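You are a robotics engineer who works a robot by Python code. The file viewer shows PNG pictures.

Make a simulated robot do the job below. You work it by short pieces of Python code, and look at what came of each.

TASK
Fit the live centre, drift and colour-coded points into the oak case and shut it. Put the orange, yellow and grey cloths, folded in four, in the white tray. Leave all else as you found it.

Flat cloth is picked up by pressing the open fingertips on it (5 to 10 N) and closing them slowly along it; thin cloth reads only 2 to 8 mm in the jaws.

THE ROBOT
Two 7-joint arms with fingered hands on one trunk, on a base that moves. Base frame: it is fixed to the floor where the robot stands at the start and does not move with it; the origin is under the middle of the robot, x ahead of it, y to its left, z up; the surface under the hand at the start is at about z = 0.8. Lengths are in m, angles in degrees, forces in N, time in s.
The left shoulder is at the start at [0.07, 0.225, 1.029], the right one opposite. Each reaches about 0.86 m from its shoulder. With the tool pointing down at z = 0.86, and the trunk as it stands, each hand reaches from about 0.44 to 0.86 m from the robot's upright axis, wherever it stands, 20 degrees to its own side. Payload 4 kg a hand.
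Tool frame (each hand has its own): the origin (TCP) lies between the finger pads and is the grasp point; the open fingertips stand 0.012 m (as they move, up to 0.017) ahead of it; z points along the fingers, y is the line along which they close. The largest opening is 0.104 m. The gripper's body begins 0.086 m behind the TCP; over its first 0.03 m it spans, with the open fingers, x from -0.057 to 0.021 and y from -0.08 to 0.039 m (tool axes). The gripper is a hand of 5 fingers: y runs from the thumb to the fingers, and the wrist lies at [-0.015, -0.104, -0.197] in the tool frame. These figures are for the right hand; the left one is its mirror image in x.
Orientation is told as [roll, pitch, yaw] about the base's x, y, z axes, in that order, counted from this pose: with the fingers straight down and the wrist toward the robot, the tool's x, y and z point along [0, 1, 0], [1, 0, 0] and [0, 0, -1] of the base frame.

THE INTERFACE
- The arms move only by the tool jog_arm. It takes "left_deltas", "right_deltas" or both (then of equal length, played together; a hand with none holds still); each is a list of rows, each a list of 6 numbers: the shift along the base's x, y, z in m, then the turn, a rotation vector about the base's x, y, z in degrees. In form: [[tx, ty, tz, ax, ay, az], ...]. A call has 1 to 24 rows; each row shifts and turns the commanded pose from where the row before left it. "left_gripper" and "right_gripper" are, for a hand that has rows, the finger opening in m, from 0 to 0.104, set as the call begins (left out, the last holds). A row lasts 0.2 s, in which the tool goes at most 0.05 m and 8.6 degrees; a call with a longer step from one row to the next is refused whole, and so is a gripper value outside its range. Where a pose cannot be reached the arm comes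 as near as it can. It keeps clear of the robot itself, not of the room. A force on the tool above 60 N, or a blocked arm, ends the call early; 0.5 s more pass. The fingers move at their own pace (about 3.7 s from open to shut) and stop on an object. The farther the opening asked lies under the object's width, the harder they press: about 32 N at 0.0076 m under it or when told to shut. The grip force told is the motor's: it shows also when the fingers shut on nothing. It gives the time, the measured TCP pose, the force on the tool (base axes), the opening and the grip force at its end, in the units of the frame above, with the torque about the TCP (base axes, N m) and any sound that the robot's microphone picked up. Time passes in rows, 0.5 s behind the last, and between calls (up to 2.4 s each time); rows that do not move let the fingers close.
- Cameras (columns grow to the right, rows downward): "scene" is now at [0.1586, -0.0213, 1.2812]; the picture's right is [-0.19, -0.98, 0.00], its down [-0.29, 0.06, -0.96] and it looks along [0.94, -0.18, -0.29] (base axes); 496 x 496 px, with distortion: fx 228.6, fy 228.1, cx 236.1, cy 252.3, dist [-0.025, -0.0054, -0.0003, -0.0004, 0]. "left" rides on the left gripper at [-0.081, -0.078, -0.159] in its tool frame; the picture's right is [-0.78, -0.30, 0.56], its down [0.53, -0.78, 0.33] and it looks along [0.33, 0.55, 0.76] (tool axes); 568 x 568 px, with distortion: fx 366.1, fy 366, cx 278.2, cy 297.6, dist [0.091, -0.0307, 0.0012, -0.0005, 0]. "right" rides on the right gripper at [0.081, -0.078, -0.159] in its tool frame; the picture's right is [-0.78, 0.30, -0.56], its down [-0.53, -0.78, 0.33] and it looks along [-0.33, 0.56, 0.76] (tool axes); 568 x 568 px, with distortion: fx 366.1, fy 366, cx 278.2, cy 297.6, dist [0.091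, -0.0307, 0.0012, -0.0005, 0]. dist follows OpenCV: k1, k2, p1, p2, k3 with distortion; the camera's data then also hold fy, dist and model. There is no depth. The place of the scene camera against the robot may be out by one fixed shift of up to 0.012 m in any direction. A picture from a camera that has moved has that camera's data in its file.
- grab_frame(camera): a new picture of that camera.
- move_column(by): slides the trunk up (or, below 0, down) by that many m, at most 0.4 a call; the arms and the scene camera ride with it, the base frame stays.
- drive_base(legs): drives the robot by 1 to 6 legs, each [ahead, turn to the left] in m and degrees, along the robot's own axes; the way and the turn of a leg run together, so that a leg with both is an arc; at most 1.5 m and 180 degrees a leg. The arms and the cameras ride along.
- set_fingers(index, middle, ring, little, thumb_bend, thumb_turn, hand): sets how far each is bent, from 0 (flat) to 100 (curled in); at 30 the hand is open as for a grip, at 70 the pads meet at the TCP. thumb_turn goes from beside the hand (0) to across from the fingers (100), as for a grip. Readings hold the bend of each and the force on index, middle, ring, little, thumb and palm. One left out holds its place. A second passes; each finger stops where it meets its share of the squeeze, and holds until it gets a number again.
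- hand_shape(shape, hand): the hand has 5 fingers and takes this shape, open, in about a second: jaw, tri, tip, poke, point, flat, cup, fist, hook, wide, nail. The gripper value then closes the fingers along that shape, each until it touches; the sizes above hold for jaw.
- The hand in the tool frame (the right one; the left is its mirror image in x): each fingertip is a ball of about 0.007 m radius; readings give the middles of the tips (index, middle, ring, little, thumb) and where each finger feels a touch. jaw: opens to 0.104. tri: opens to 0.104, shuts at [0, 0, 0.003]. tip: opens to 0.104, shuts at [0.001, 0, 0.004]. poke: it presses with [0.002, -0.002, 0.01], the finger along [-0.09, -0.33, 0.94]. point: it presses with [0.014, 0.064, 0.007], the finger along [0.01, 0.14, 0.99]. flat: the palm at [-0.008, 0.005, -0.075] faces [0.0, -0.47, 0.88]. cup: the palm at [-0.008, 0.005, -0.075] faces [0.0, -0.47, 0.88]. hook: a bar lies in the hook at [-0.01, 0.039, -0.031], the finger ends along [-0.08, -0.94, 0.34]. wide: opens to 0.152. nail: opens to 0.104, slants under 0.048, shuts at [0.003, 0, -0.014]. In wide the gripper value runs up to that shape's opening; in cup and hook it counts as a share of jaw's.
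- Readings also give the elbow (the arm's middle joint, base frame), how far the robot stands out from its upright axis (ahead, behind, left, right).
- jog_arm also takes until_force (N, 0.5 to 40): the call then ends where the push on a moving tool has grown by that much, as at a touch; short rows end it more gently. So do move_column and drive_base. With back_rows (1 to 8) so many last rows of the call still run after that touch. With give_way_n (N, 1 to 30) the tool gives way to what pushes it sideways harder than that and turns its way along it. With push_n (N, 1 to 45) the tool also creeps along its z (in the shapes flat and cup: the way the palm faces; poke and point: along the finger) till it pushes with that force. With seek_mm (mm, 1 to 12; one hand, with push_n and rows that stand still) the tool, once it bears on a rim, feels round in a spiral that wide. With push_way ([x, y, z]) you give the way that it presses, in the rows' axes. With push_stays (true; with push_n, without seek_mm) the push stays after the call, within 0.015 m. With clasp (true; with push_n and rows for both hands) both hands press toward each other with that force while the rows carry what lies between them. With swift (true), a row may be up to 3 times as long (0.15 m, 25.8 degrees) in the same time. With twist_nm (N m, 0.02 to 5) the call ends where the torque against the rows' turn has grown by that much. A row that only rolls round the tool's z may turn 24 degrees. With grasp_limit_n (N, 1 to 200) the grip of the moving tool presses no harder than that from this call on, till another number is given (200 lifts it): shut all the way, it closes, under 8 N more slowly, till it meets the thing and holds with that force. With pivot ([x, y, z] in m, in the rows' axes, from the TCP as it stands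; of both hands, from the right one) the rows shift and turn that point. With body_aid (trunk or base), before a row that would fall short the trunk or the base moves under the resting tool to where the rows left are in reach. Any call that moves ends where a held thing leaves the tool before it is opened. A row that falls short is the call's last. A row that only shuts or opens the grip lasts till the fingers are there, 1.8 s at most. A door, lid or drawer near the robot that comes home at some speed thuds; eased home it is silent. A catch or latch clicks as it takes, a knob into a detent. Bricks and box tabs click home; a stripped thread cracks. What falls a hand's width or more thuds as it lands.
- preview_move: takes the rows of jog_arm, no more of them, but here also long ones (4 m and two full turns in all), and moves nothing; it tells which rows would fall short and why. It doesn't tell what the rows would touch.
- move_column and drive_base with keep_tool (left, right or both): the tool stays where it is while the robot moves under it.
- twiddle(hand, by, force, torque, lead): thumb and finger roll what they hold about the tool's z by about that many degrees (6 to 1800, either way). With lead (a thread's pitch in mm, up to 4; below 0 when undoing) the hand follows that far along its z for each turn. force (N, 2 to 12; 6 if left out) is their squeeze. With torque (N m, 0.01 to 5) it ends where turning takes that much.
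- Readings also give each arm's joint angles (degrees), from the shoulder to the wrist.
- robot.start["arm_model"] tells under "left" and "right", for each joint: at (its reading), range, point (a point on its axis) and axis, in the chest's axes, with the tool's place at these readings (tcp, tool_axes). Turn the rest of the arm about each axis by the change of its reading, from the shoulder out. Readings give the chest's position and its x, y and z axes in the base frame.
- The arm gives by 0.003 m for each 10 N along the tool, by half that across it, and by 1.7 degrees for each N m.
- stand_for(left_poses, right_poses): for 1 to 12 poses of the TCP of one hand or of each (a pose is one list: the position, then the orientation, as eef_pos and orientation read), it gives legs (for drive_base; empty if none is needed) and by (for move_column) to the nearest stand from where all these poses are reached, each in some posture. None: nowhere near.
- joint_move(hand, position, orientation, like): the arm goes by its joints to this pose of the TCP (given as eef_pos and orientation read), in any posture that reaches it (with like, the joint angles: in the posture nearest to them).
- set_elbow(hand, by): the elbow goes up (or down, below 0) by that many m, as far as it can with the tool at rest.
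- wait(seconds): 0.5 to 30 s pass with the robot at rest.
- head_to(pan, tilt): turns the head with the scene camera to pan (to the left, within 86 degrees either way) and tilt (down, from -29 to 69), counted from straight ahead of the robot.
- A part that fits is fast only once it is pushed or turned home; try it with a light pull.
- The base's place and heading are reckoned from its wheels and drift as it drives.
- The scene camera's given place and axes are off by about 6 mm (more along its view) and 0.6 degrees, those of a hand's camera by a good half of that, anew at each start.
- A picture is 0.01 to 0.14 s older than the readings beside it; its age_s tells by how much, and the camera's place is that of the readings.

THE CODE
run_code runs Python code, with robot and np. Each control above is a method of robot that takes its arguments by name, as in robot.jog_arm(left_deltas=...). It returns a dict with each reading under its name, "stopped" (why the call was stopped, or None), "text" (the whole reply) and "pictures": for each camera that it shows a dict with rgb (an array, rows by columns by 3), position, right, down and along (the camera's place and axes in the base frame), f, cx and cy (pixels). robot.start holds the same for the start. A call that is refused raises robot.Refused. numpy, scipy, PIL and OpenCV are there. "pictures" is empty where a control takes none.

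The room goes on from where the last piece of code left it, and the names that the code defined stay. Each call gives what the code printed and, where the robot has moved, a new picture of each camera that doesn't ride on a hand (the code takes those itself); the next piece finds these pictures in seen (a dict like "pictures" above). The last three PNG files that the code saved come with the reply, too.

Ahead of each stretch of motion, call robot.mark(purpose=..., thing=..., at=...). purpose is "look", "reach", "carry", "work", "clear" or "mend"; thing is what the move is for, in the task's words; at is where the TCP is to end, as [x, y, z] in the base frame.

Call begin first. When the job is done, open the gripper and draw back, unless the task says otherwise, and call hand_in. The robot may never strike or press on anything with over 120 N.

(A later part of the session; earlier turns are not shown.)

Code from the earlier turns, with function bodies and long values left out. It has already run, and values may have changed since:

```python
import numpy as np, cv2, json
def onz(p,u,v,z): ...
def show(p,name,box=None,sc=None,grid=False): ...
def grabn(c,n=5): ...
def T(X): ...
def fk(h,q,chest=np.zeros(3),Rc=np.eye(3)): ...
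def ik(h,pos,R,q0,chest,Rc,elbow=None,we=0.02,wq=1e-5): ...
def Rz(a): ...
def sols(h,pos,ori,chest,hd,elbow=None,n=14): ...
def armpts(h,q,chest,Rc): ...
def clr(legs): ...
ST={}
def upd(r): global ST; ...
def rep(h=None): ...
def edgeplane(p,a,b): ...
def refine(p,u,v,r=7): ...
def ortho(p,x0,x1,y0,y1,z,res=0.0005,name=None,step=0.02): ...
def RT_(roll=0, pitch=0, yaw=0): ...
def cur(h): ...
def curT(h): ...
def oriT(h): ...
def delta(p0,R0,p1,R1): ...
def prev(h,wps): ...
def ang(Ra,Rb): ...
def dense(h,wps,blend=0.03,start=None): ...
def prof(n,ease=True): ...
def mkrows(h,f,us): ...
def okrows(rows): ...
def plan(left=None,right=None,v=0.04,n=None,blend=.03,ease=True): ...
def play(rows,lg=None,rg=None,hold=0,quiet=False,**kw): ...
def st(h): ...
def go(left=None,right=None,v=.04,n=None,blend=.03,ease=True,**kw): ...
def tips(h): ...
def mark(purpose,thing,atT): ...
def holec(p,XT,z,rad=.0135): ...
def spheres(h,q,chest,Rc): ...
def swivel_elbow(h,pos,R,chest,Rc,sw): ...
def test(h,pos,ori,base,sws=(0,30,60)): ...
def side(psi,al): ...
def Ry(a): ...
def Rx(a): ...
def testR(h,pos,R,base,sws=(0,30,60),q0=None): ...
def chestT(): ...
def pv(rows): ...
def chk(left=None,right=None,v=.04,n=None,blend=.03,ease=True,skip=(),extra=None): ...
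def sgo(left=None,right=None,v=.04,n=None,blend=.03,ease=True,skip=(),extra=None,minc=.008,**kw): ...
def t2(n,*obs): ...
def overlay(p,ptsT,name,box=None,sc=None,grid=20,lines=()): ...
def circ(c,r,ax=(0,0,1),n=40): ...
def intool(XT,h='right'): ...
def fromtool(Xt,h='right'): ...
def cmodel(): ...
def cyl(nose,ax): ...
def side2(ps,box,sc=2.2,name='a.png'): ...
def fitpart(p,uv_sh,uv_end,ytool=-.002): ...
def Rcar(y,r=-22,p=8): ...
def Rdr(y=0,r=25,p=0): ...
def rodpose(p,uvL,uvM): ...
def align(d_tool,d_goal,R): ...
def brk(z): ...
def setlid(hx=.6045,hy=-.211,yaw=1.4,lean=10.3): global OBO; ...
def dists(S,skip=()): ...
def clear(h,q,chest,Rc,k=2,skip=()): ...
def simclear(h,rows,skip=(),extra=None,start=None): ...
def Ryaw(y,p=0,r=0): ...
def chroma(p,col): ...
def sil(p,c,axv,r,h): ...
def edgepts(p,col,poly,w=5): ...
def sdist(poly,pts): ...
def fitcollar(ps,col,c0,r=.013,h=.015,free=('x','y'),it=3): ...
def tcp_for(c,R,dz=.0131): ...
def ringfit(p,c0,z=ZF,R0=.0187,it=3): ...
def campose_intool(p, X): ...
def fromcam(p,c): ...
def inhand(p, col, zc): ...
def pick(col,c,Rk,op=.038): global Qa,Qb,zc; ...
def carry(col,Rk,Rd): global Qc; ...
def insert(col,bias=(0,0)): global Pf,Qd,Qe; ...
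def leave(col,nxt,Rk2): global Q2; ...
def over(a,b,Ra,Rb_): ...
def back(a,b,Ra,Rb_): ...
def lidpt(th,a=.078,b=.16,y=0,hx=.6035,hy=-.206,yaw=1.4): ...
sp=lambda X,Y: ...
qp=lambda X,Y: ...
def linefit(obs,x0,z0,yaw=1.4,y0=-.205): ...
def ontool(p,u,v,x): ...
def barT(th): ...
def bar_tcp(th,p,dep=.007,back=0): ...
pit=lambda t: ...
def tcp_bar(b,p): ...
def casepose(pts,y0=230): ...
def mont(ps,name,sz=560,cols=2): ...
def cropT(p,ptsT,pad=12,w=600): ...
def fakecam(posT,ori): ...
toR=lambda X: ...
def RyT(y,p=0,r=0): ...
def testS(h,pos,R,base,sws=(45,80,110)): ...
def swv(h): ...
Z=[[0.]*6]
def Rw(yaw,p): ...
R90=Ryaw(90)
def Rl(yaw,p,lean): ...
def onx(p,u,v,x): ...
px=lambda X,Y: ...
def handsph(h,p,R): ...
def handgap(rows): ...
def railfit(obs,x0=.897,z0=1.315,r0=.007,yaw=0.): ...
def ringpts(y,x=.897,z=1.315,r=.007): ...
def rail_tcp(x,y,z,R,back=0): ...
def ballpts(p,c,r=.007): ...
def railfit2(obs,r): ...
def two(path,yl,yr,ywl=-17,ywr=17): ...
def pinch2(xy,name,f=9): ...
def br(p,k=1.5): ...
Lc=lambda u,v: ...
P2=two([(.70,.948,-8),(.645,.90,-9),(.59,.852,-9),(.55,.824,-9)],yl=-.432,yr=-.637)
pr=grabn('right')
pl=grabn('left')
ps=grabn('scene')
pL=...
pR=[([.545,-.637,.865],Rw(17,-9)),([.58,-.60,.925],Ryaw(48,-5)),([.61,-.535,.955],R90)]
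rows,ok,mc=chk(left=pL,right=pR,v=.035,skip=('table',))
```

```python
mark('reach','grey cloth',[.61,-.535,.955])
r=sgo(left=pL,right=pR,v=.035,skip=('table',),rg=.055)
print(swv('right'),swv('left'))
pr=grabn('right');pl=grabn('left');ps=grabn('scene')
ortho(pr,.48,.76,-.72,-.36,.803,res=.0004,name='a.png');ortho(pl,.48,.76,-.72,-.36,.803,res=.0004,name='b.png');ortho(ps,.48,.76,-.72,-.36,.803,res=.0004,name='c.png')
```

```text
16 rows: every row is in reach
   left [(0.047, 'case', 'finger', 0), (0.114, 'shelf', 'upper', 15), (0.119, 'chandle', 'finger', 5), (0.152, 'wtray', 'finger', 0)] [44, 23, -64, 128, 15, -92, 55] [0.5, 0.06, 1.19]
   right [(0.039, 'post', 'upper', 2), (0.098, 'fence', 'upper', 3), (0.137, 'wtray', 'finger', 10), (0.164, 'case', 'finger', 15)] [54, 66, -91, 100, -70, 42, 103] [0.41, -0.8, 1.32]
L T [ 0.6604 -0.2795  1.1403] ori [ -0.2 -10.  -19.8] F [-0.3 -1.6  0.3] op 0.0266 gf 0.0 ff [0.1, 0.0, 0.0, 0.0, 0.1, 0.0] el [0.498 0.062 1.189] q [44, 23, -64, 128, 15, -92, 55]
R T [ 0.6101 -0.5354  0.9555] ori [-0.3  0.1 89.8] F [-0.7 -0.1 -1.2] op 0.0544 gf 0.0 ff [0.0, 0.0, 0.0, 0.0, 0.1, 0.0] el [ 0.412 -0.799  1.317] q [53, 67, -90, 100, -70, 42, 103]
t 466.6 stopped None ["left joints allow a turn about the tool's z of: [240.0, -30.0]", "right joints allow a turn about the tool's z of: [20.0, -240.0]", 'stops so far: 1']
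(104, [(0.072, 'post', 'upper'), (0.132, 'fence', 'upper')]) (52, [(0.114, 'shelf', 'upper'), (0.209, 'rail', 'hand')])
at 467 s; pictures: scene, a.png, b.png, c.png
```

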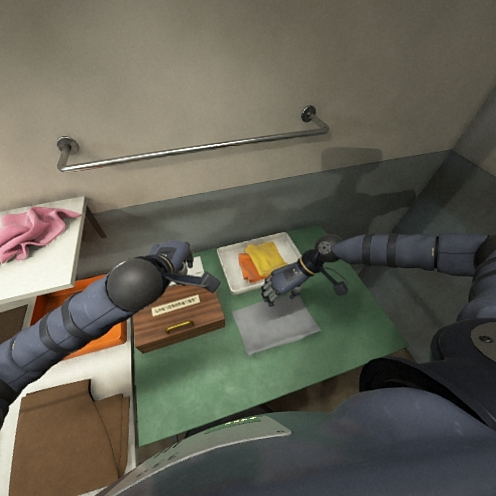

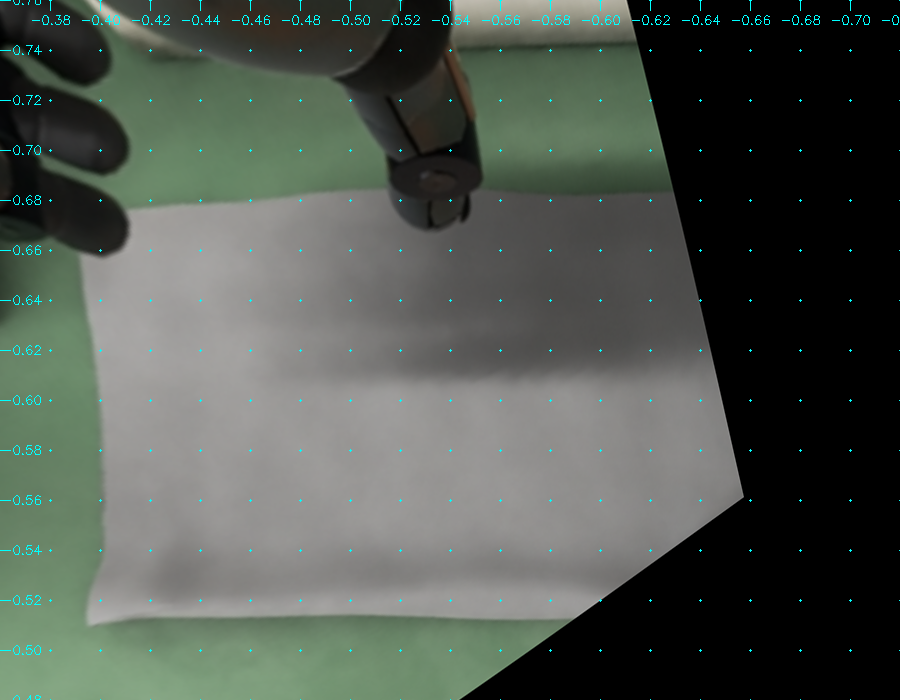

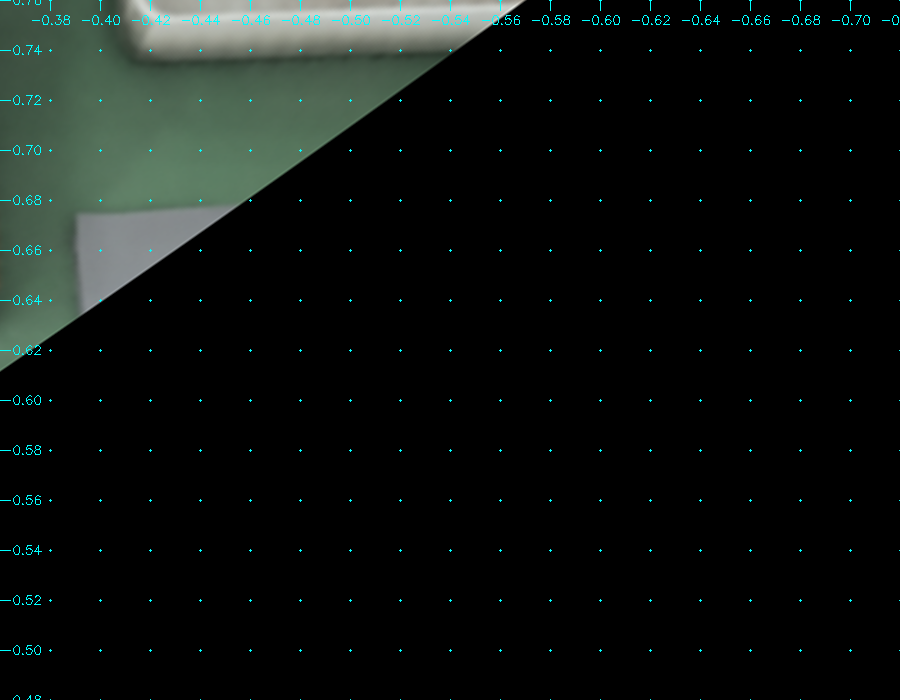

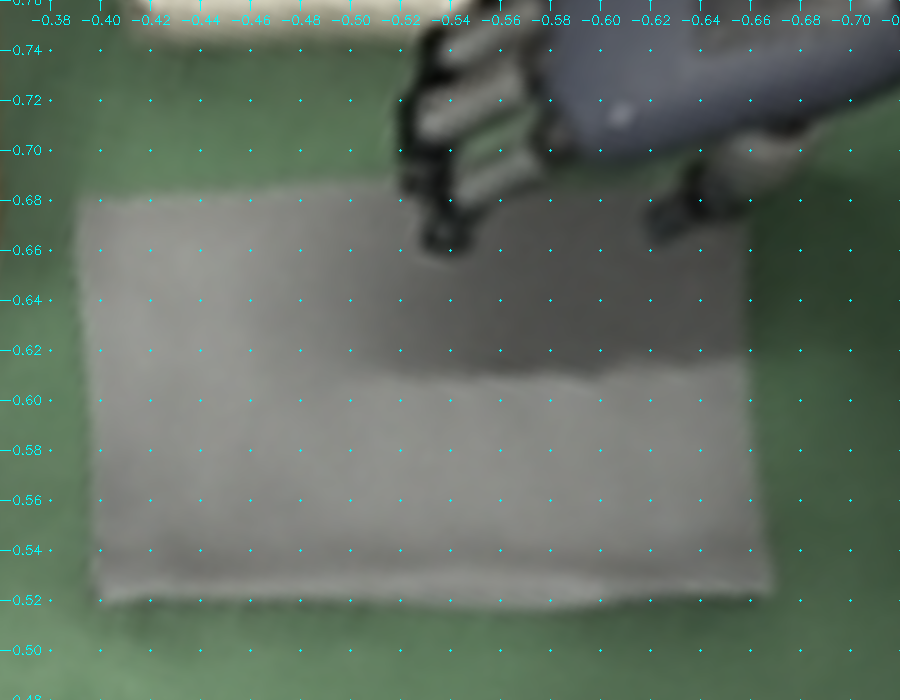

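```python
r=pinch2([.603,-.5295],'grey cloth')
rep(); print(tips('right'))
pr=grabn('right');ps=grabn('scene')
show(pr,'a.png'); show(ps,'b.png',box=(200,200,380,380))
```

```text
None
R T [ 0.6043 -0.5291  0.8128] ori [-0.5  0.1 89.6] F [-0.8 -1.4 10. ] op 0.0554 gf 0.1 ff [0.0, 0.0, 0.0, 0.1, 0.0, 0.0] el [ 0.413 -0.795  1.179] q [49, 65, -89, 99, -72, 40, 103]
t 470.0 stopped None ["right joints allow a turn about the tool's z of: [20.0, -240.0]", 'stops so far: 1']
R T [ 0.6047 -0.5291  0.8133] ori [-0.5  0.  89.7] F [-1.6 -1.   8.9] op 0.0 gf 32.4 ff [0.1, 0.1, 0.0, 0.0, 0.1, 0.1] el [ 0.413 -0.795  1.179] q [49, 65, -88, 99, -72, 40, 103]
t 473.5 stopped None ["right joints allow a turn about the tool's z of: [20.0, -240.0]", 'stops so far: 1']
[[0.0058, 0.0019, 0.0041], [-0.0119, 0.0022, 0.0046], [-0.0279, 0.001, 0.0015], [-0.0415, 0.0019, -0.012], [-0.0009, -0.0118, 0.0028]]
left pos [0.6901, -0.1911, 1.015] ori [-0.3, -10.0, -12.2] F [-0.4, -1.0, 2.1] open 0.0266 gf 0.0 q [43.7, 23.3, -64.2, 128.0, 14.5, -91.8, 55.2] el [0.486, 0.127, 1.063]
right pos [0.6686, -0.4456, 0.8133] ori [-0.5, 0.0, 97.2] F [-1.5, -1.2, 8.9] open 0.0 gf 32.4 q [49.2, 65.1, -88.5, 99.1, -71.8, 40.0, 102.8] el [0.513, -0.734, 1.179]
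t 473.5 stopped None base [0.2479, -0.2515, 8.2] chest [0.2482, -0.2514, 1.2816] out [0.5, 0.27, 0.41, 0.58]
[[ 0.599  -0.5271  0.8091]
 [ 0.6167 -0.5269  0.8088]
 [ 0.6326 -0.5282  0.812 ]
 [ 0.6461 -0.5274  0.8257]
 [ 0.6056 -0.5409  0.8105]]
at 474 s; pictures: scene, a.png, b.png
```

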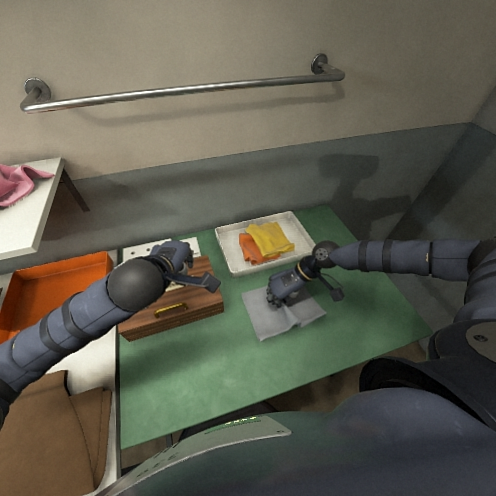

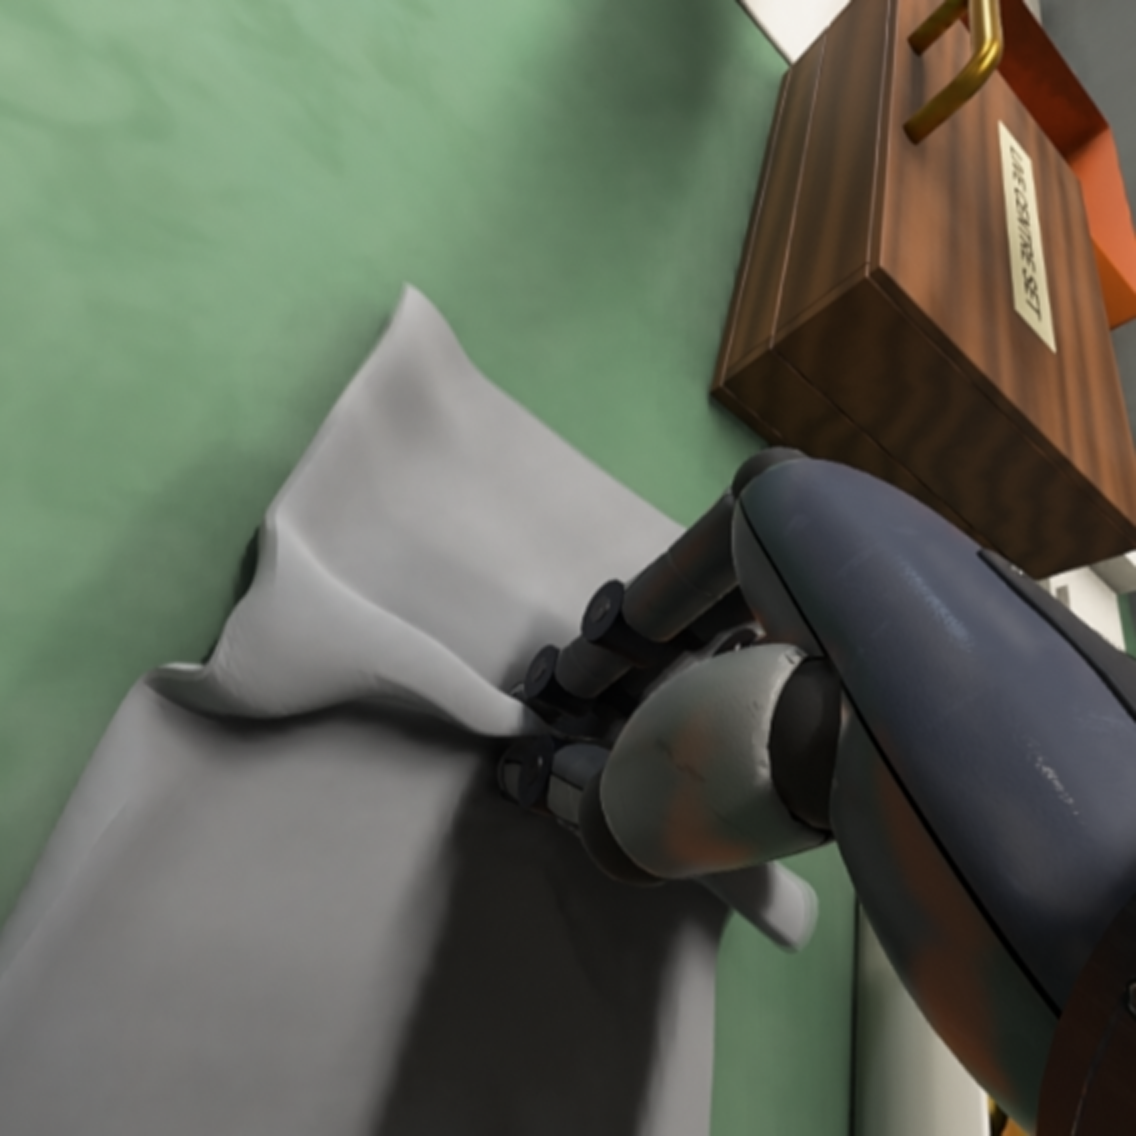

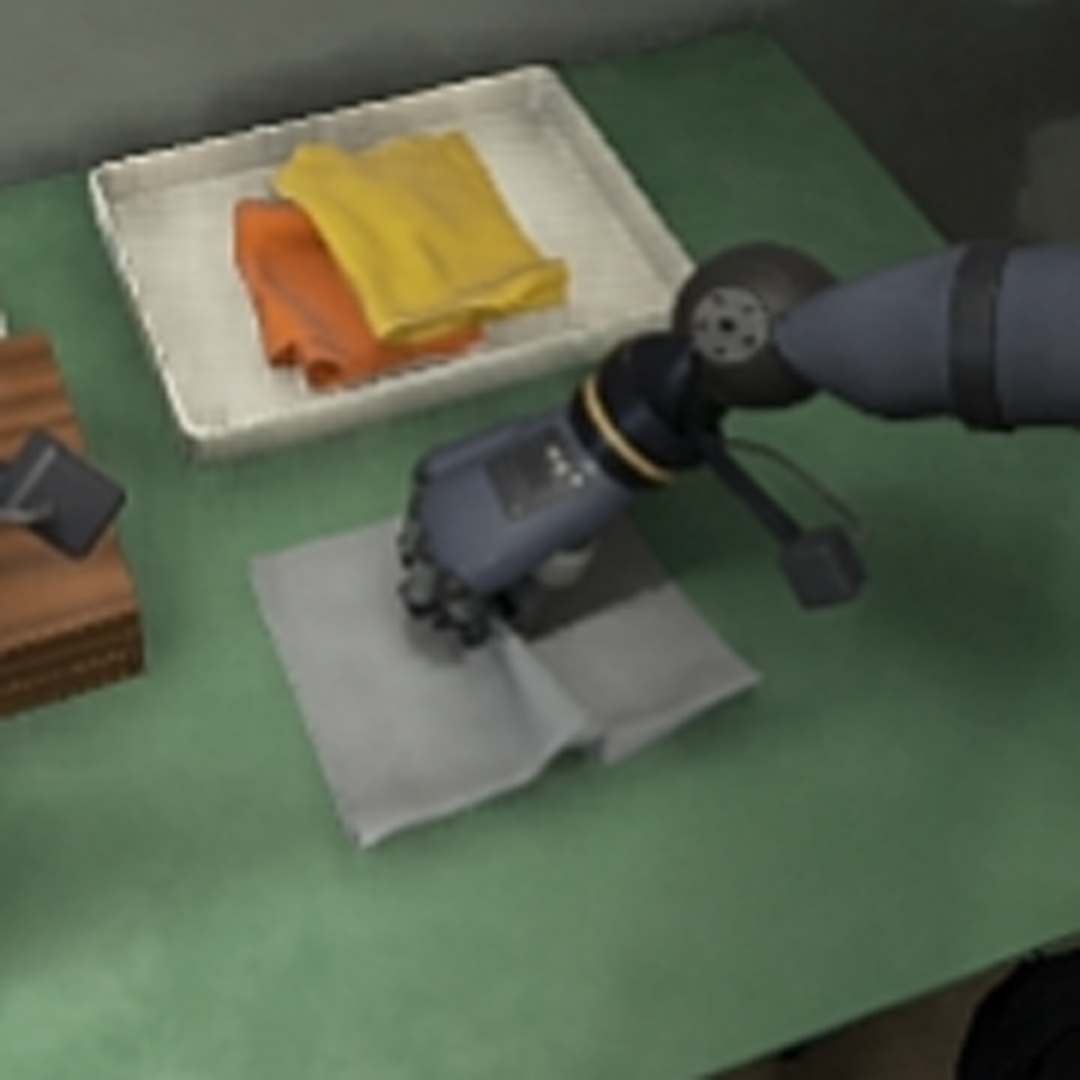

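```python
mark('carry','grey cloth',[.845,-.58,.855])
r=sgo(right=[([.605,-.533,.88],R90),([.612,-.535,.95],R90),([.63,-.55,.995],R90)],v=.022,skip=('table',))
print(swv('right'))
pr=grabn('right');pl=grabn('left');ps=grabn('scene')
show(pr,'a.png'); show(pl,'b.png'); show(ps,'c.png',box=(220,180,380,340))
```

```text
11 rows: every row is in reach
   right [(0.061, 'post', 'upper', 10), (0.086, 'wtray', 'finger', 1), (0.121, 'fence', 'upper', 10), (0.128, 'case', 'finger', 0)] [67, 76, -79, 111, -66, 61, 115] [0.39, -0.82, 1.25]
R T [ 0.6286 -0.5516  0.9915] ori [ 0.4 -0.2 90.2] F [-0.2  0.7  0.3] op 0.0 gf 32.1 ff [0.0, 0.1, 0.0, 0.0, 0.0, 0.0] el [ 0.386 -0.819  1.243] q [65, 76, -78, 110, -66, 62, 114]
t 476.7 stopped None ["right joints allow a turn about the tool's z of: [40.0, -310.0]", 'stops so far: 1']
(92, [(0.061, 'post', 'upper'), (0.121, 'fence', 'upper')])
at 477 s; pictures: scene, a.png, b.png, c.png
```

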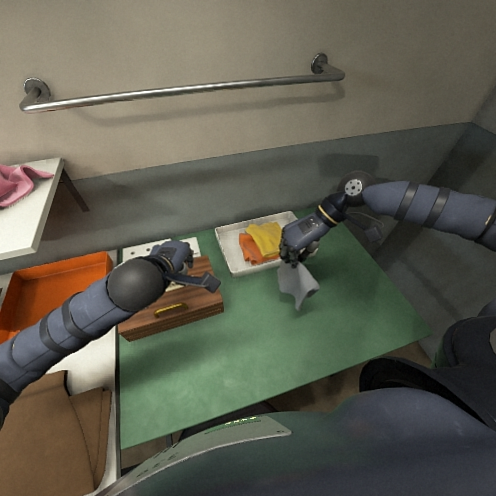

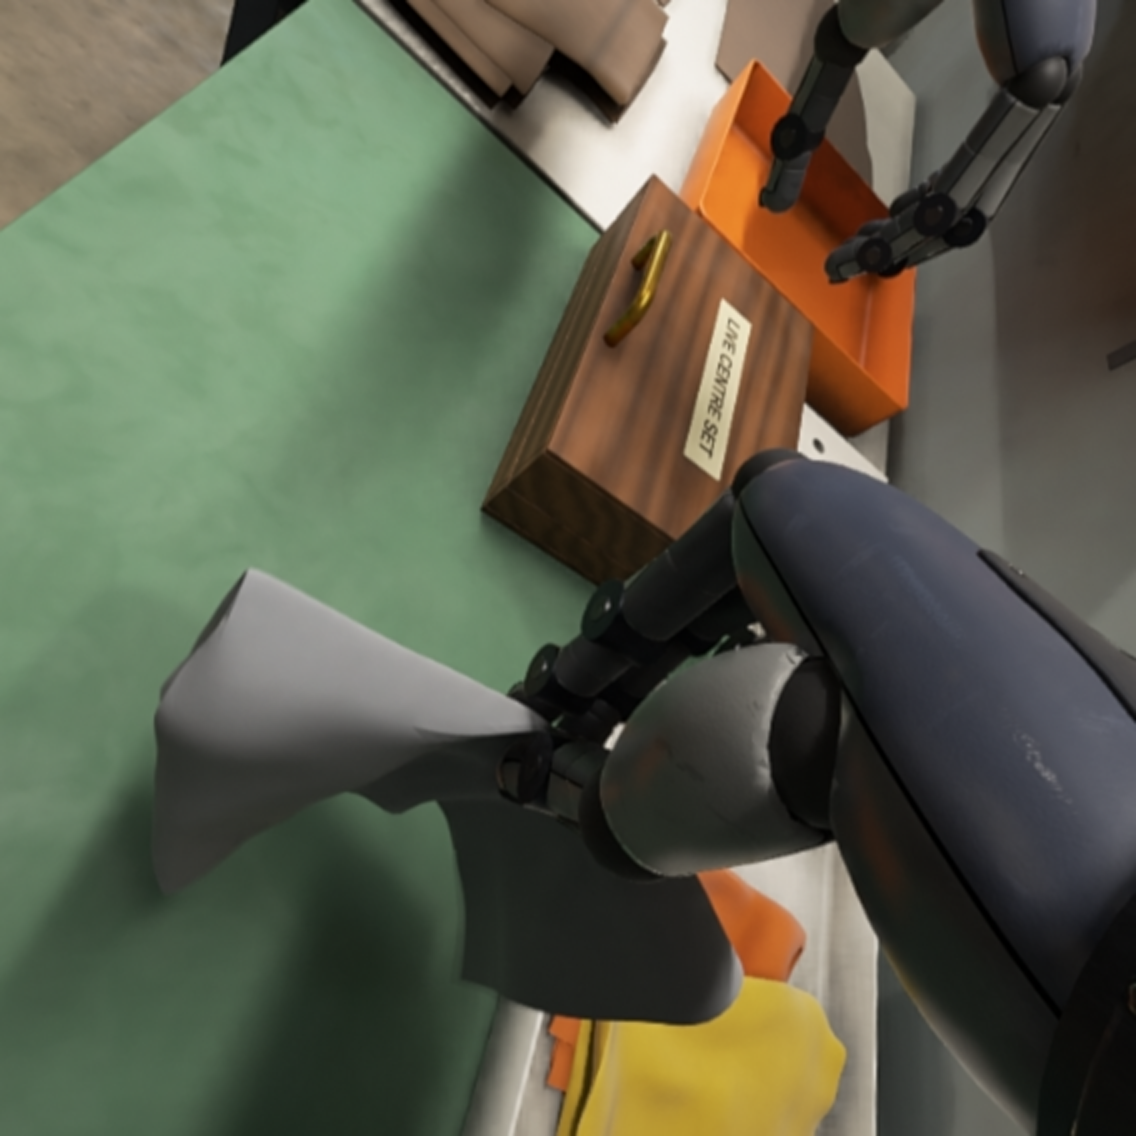

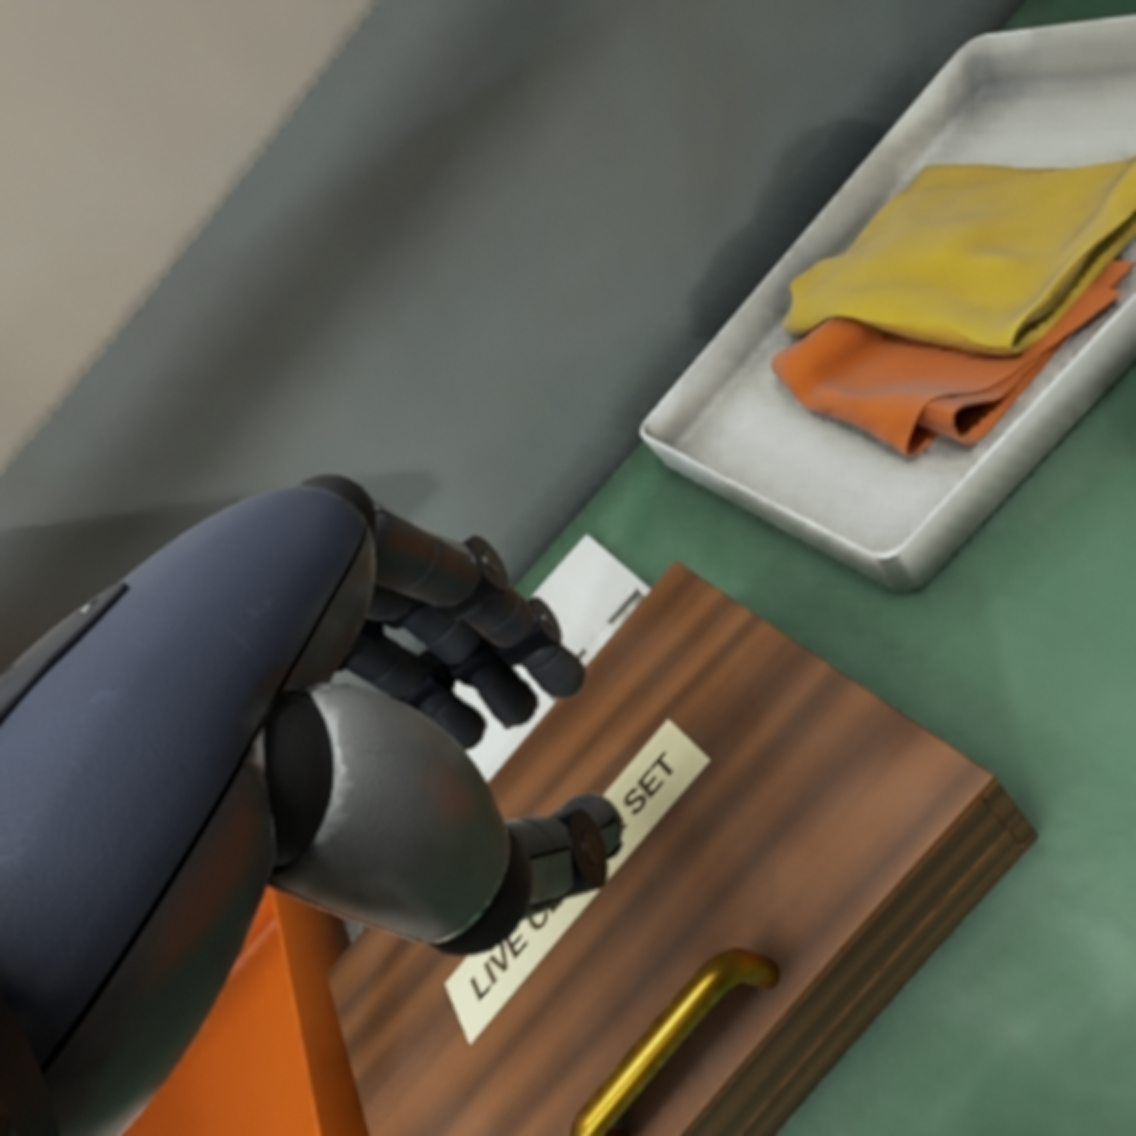

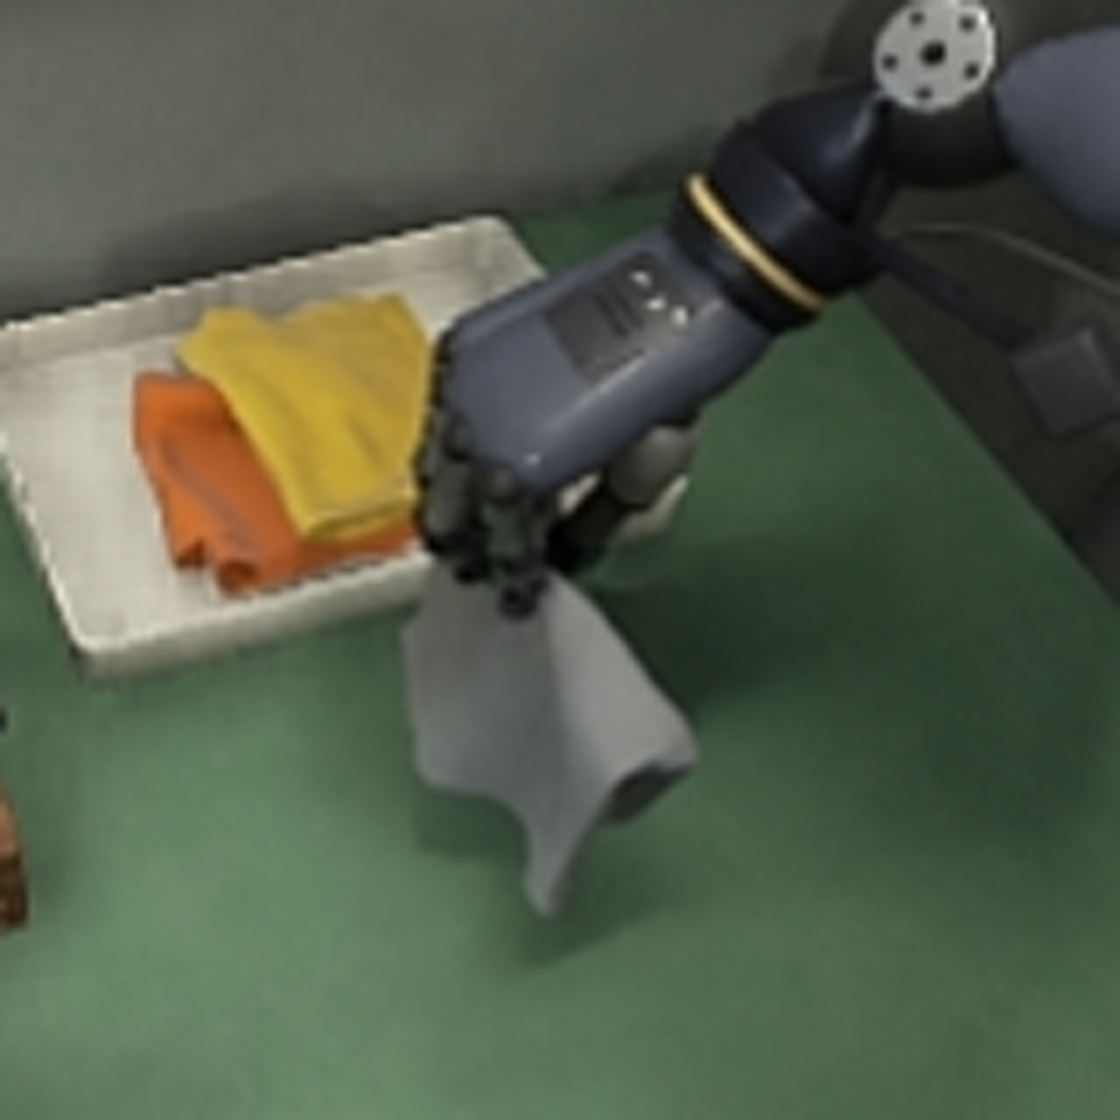

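```python
for nm,(u,v),zs in [('far top',(368,490),(.99,.975,.96)),('far low',(232,490),(.87,.85,.83)),('mid hem',(220,402),(.88,.86,.84)),('near top',(125,287),(.98,.96,.94)),('near top2',(78,355),(.98,.96,.94)),('near low',(85,447),(.87,.85,.83))]:
    print(nm,[np.round(T(onz(pr,u,v,z)),3).tolist() for z in zs])
print(t2('nearlow L',(ps,220+545/7,180+912/7),(pr,85,447)))
print(t2('neartop',(ps,220+695/7,180+755/7),(pr,78,355)))
print(t2('neartop2',(ps,220+620/7,180+778/7),(pr,125,287)))
print(tips('right'),ST['right_bend'])
ortho(pr,.50,.76,-.68,-.42,.975,res=.0004,name='a.png')
```

```text
far top [[0.705, -0.584, 0.99], [0.719, -0.58, 0.975], [0.734, -0.575, 0.96]]
far low [[0.689, -0.596, 0.87], [0.699, -0.593, 0.85], [0.709, -0.591, 0.83]]
mid hem [[0.649, -0.547, 0.88], [0.657, -0.54, 0.86], [0.664, -0.534, 0.84]]
near top [[0.546, -0.551, 0.98], [0.546, -0.542, 0.96], [0.546, -0.532, 0.94]]
near top2 [[0.547, -0.587, 0.98], [0.547, -0.582, 0.96], [0.546, -0.577, 0.94]]
near low [[0.581, -0.606, 0.87], [0.583, -0.605, 0.85], [0.586, -0.603, 0.83]]
nearlow L [ 0.5929 -0.5967  0.747 ] [0.0028, 0.0028]
[ 0.5929 -0.5967  0.747 ]
neartop [ 0.5491 -0.5846  0.9744] [0.0028, 0.0028]
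[ 0.5491 -0.5846  0.9744]
neartop2 [ 0.5473 -0.5508  0.981 ] [0.0014, 0.0014]
[ 0.5473 -0.5508  0.981 ]
[[ 0.622  -0.5487  0.9877]
 [ 0.639  -0.5492  0.9874]
 [ 0.6565 -0.5505  0.9898]
 [ 0.6702 -0.5496  1.0032]
 [ 0.6282 -0.5635  0.9883]] [70.0, 71.0, 71.0, 72.0, 68.0, 100.0]
at 477 s; pictures: a.png
```

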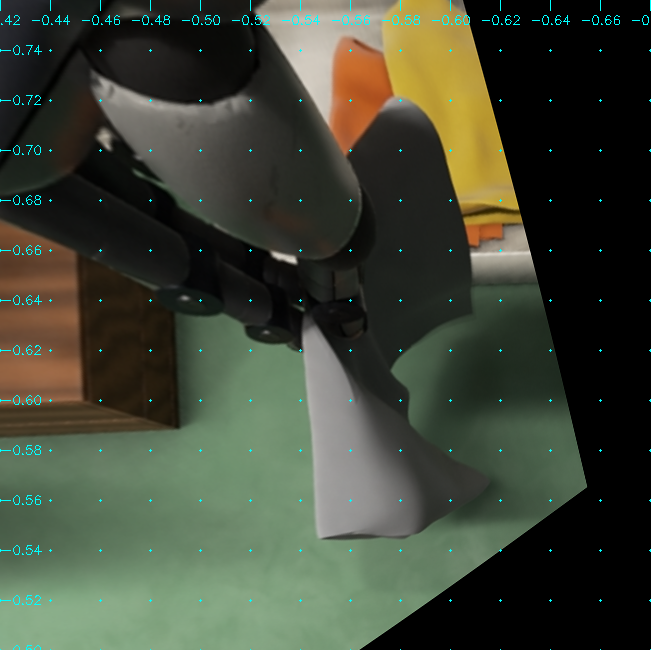

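```python
pin=np.array([.627,-.555,.988])
for nm,(u,v) in [('L near corner',(297.9,310.3)),('L hem',(280.7,291.5)),('L far corner',(277.5,271)),('hem notch',(292,295))]:
    print(nm,[(np.round(T(onz(ps,u,v,z)),3).tolist(),round(float(np.linalg.norm(T(onz(ps,u,v,z))-pin)),3)) for z in (.84,.855,.87,.885)])
path=[([.72,-.60,1.005],Rl(93,12,0)),([.815,-.66,1.0],Rl(96,28,0)),([.848,-.675,.975],Rl(96,32,1))]
lay=[([.848,-.665,.945],Rl(96,33,1)),([.848,-.63,.915],Rl(96,35,1)),([.848,-.59,.882],Rl(96,38,1)),([.848,-.562,.858],Rl(96,40,1))]
rows,ok,mc=chk(right=path+lay,v=.03,skip=('wtray',)); print(handgap(rows))
```

```text
L near corner [([0.559, -0.56, 0.84], 0.163), ([0.554, -0.554, 0.855], 0.152), ([0.549, -0.548, 0.87], 0.142), ([0.544, -0.542, 0.885], 0.133)]
L hem [([0.631, -0.537, 0.84], 0.149), ([0.624, -0.532, 0.855], 0.135), ([0.617, -0.526, 0.87], 0.122), ([0.611, -0.521, 0.885], 0.11)]
L far corner [([0.704, -0.558, 0.84], 0.167), ([0.696, -0.552, 0.855], 0.15), ([0.687, -0.546, 0.87], 0.133), ([0.679, -0.54, 0.885], 0.116)]
hem notch [([0.61, -0.565, 0.84], 0.149), ([0.603, -0.559, 0.855], 0.135), ([0.597, -0.553, 0.87], 0.122), ([0.591, -0.547, 0.885], 0.109)]
16 rows: every row is in reach
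   right [(0.044, 'table', 'finger', 15), (0.064, 'post', 'upper', 0), (0.064, 'rail', 'fore', 7), (0.092, 'rbrR', 'fore', 7)] [71, 25, -92, 47, -100, 71, 110] [0.58, -0.62, 1.18]
(0.203, 15)
at 478 s; pictures: scene
```

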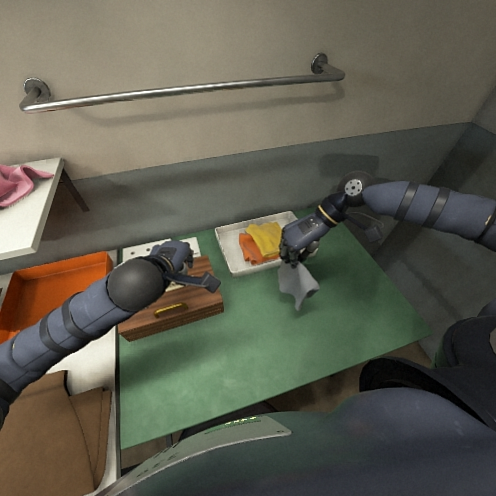

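```python
for pch,ln in [(30,3),(35,2),(35,4)]:
    path=[([.72,-.66,1.005],Rl(93,13,1)),([.82,-.755,1.0],Rl(96,pch-3,ln)),([.852,-.768,.975],Rl(96,pch,ln)),([.853,-.755,.948],Rl(96,pch,ln))]
    lay=[([.853,-.70,.93],Rl(96,pch+1,ln-1)),([.853,-.635,.91],Rl(96,pch+3,ln-2)),([.853,-.595,.882],Rl(96,38,0)),([.853,-.57,.858],Rl(96,40,0))]
    rows,ok,mc=chk(right=path+lay,v=.03,skip=('wtray',))
```

```text
21 rows: every row is in reach
   right [(0.044, 'table', 'finger', 20), (0.062, 'post', 'upper', 0), (0.062, 'rbrR', 'fore', 10), (0.066, 'rail', 'fore', 10)] [71, 23, -91, 43, -99, 72, 107] [0.58, -0.61, 1.18]
21 rows: every row is in reach
   right [(0.044, 'table', 'finger', 20), (0.062, 'post', 'upper', 0), (0.062, 'rbrR', 'fore', 10), (0.066, 'rail', 'fore', 10)] [70, 23, -90, 43, -100, 72, 107] [0.58, -0.61, 1.18]
21 rows: every row is in reach
   right [(0.044, 'table', 'finger', 20), (0.062, 'post', 'upper', 0), (0.066, 'rbrR', 'fore', 10), (0.07, 'rail', 'fore', 10)] [70, 23, -90, 43, -100, 72, 107] [0.58, -0.61, 1.18]
at 478 s; pictures: scene
```

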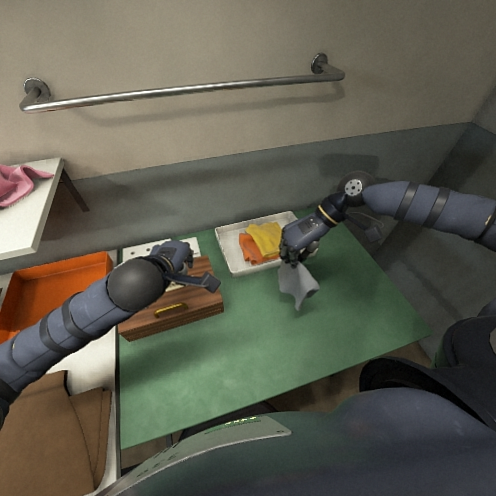

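```python
pch,ln=35,1
path=[([.72,-.66,1.005],Rl(93,14,0)),([.82,-.755,1.0],Rl(96,pch-3,ln)),([.852,-.768,.975],Rl(96,pch,ln)),([.853,-.757,.952],Rl(96,pch,ln))]
r=sgo(right=path,v=.03,skip=('wtray',))
pr=grabn('right');pl=grabn('left');ps=grabn('scene')
show(pr,'a.png'); show(pl,'b.png',box=(340,0,568,228)); show(ps,'c.png',box=(220,150,380,310))
```

```text
14 rows: every row is in reach
   right [(0.059, 'rbrR', 'fore', 10), (0.062, 'post', 'upper', 0), (0.063, 'rail', 'fore', 10), (0.099, 'wall', 'hand', 13)] [78, 38, -85, 34, -91, 80, 80] [0.56, -0.69, 1.23]
R T [ 0.8527 -0.7565  0.9512] ori [-1.2 35.  95.2] F [-0.6 -0.1 -1.6] op 0.0 gf 32.6 ff [0.0, 0.0, 0.1, 0.0, 0.0, 0.0] el [ 0.557 -0.69   1.224] q [77, 38, -84, 34, -92, 80, 80]
t 481.6 stopped None ["right joints allow a turn about the tool's z of: [60.0, -10.0]", 'stops so far: 1']
at 482 s; pictures: scene, a.png, b.png, c.png
```

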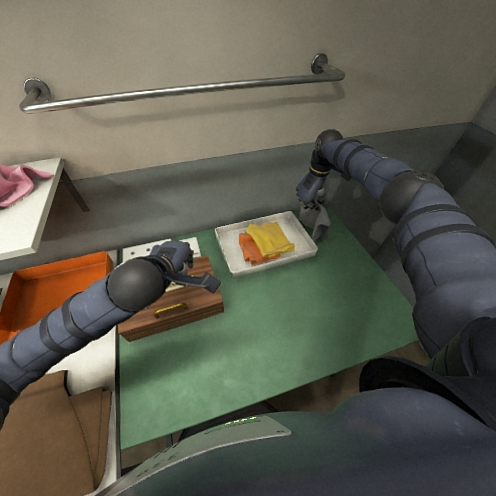

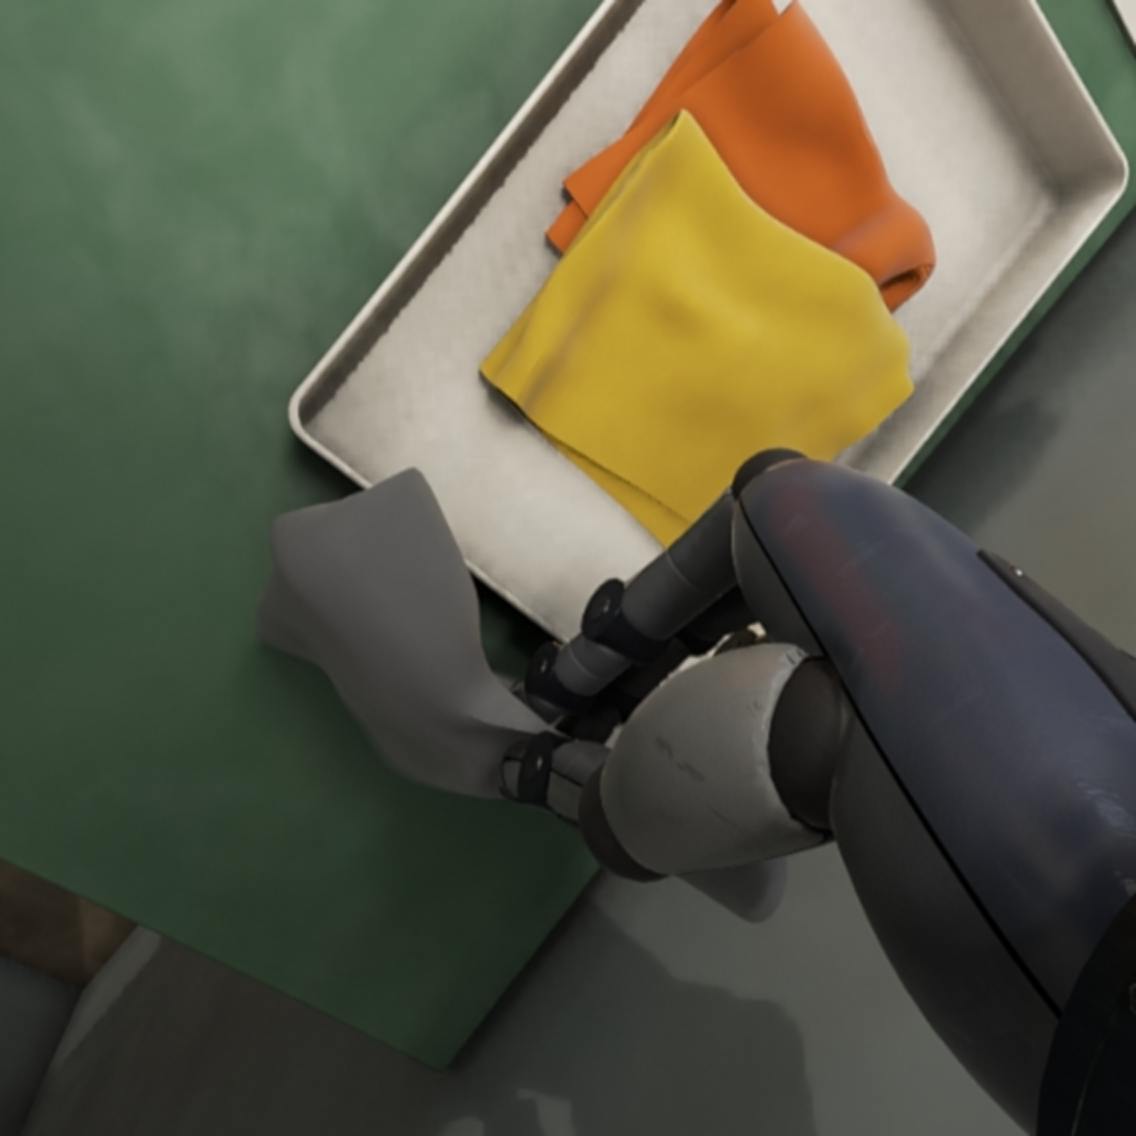

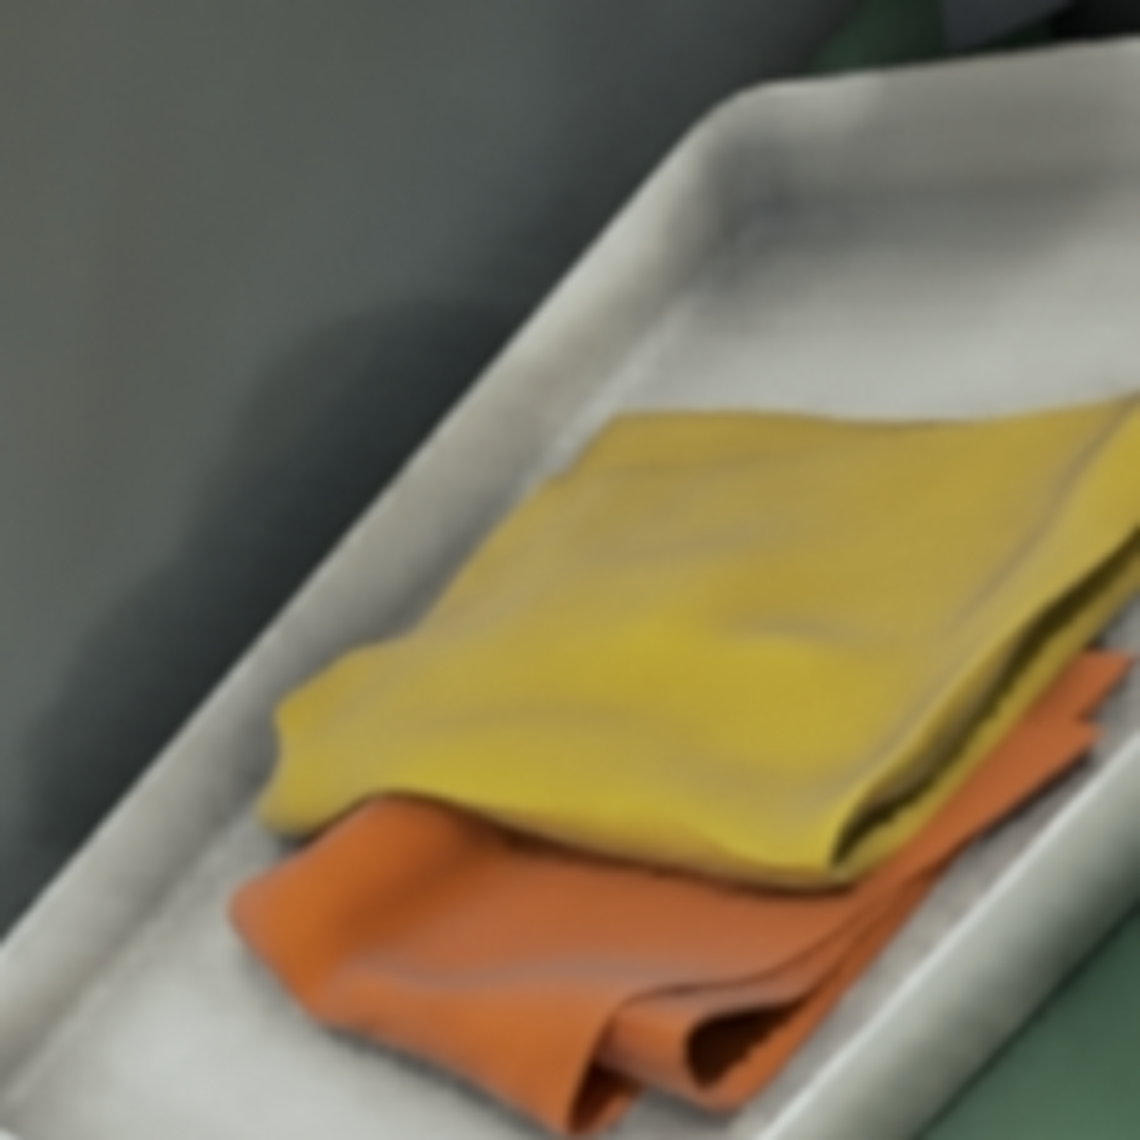

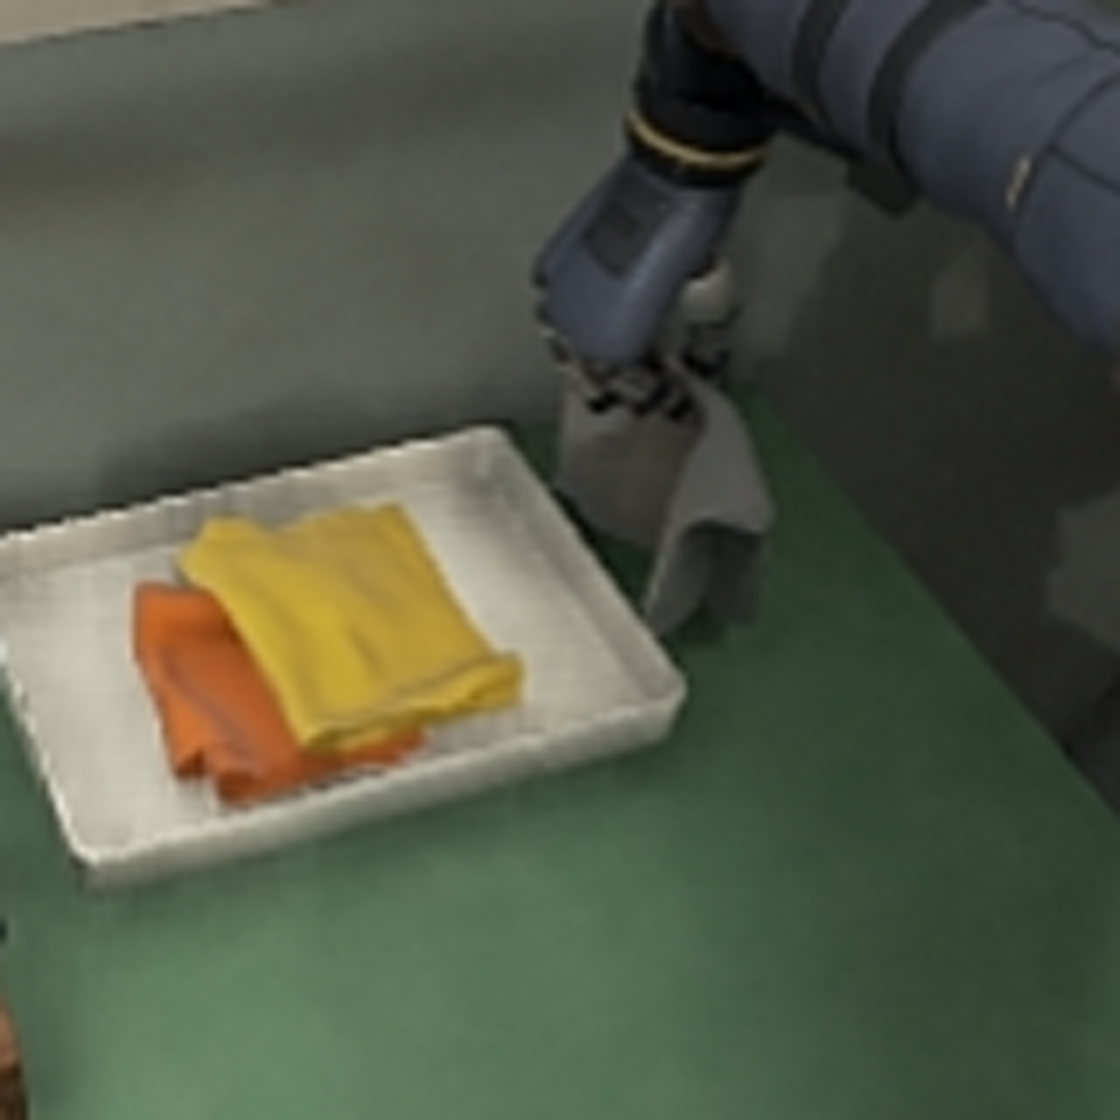

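```python
t2('near top L',(ps,220+690/7,150+520/7),(pr,207,235))
t2('near top R',(ps,220+768/7,150+530/7),(pr,137,260))
t2('near low R',(ps,220+755/7,150+625/7),(pr,130,320))
for z in (.95,.935,.92): print('far',np.round(T(onz(pr,385,455,z)),3))
for z in (.82,.835,.85): print('L near corner',np.round(T(onz(ps,220+648/7,150+625/7,z)),3),'L far corner',np.round(T(onz(ps,220+558/7,150+492/7,z)),3),'hem',np.round(T(onz(ps,220+640/7,150+542/7,z)),3))
```

```text
near top L [ 0.785  -0.7271  0.9309] [0.0, 0.0]
near top R [ 0.7678 -0.7587  0.9317] [0.0001, 0.0001]
near low R [ 0.7954 -0.8109  0.8156] [0.0008, 0.0008]
far [ 0.947 -0.758  0.95 ]
far [ 0.963 -0.76   0.935]
far [ 0.978 -0.761  0.92 ]
L near corner [ 0.81  -0.751  0.82 ] L far corner [ 0.918 -0.751  0.82 ] hem [ 0.867 -0.777  0.82 ]
L near corner [ 0.799 -0.741  0.835] L far corner [ 0.904 -0.74   0.835] hem [ 0.855 -0.766  0.835]
L near corner [ 0.788 -0.73   0.85 ] L far corner [ 0.891 -0.73   0.85 ] hem [ 0.843 -0.755  0.85 ]
at 482 s; pictures: none, as the robot has not moved
```

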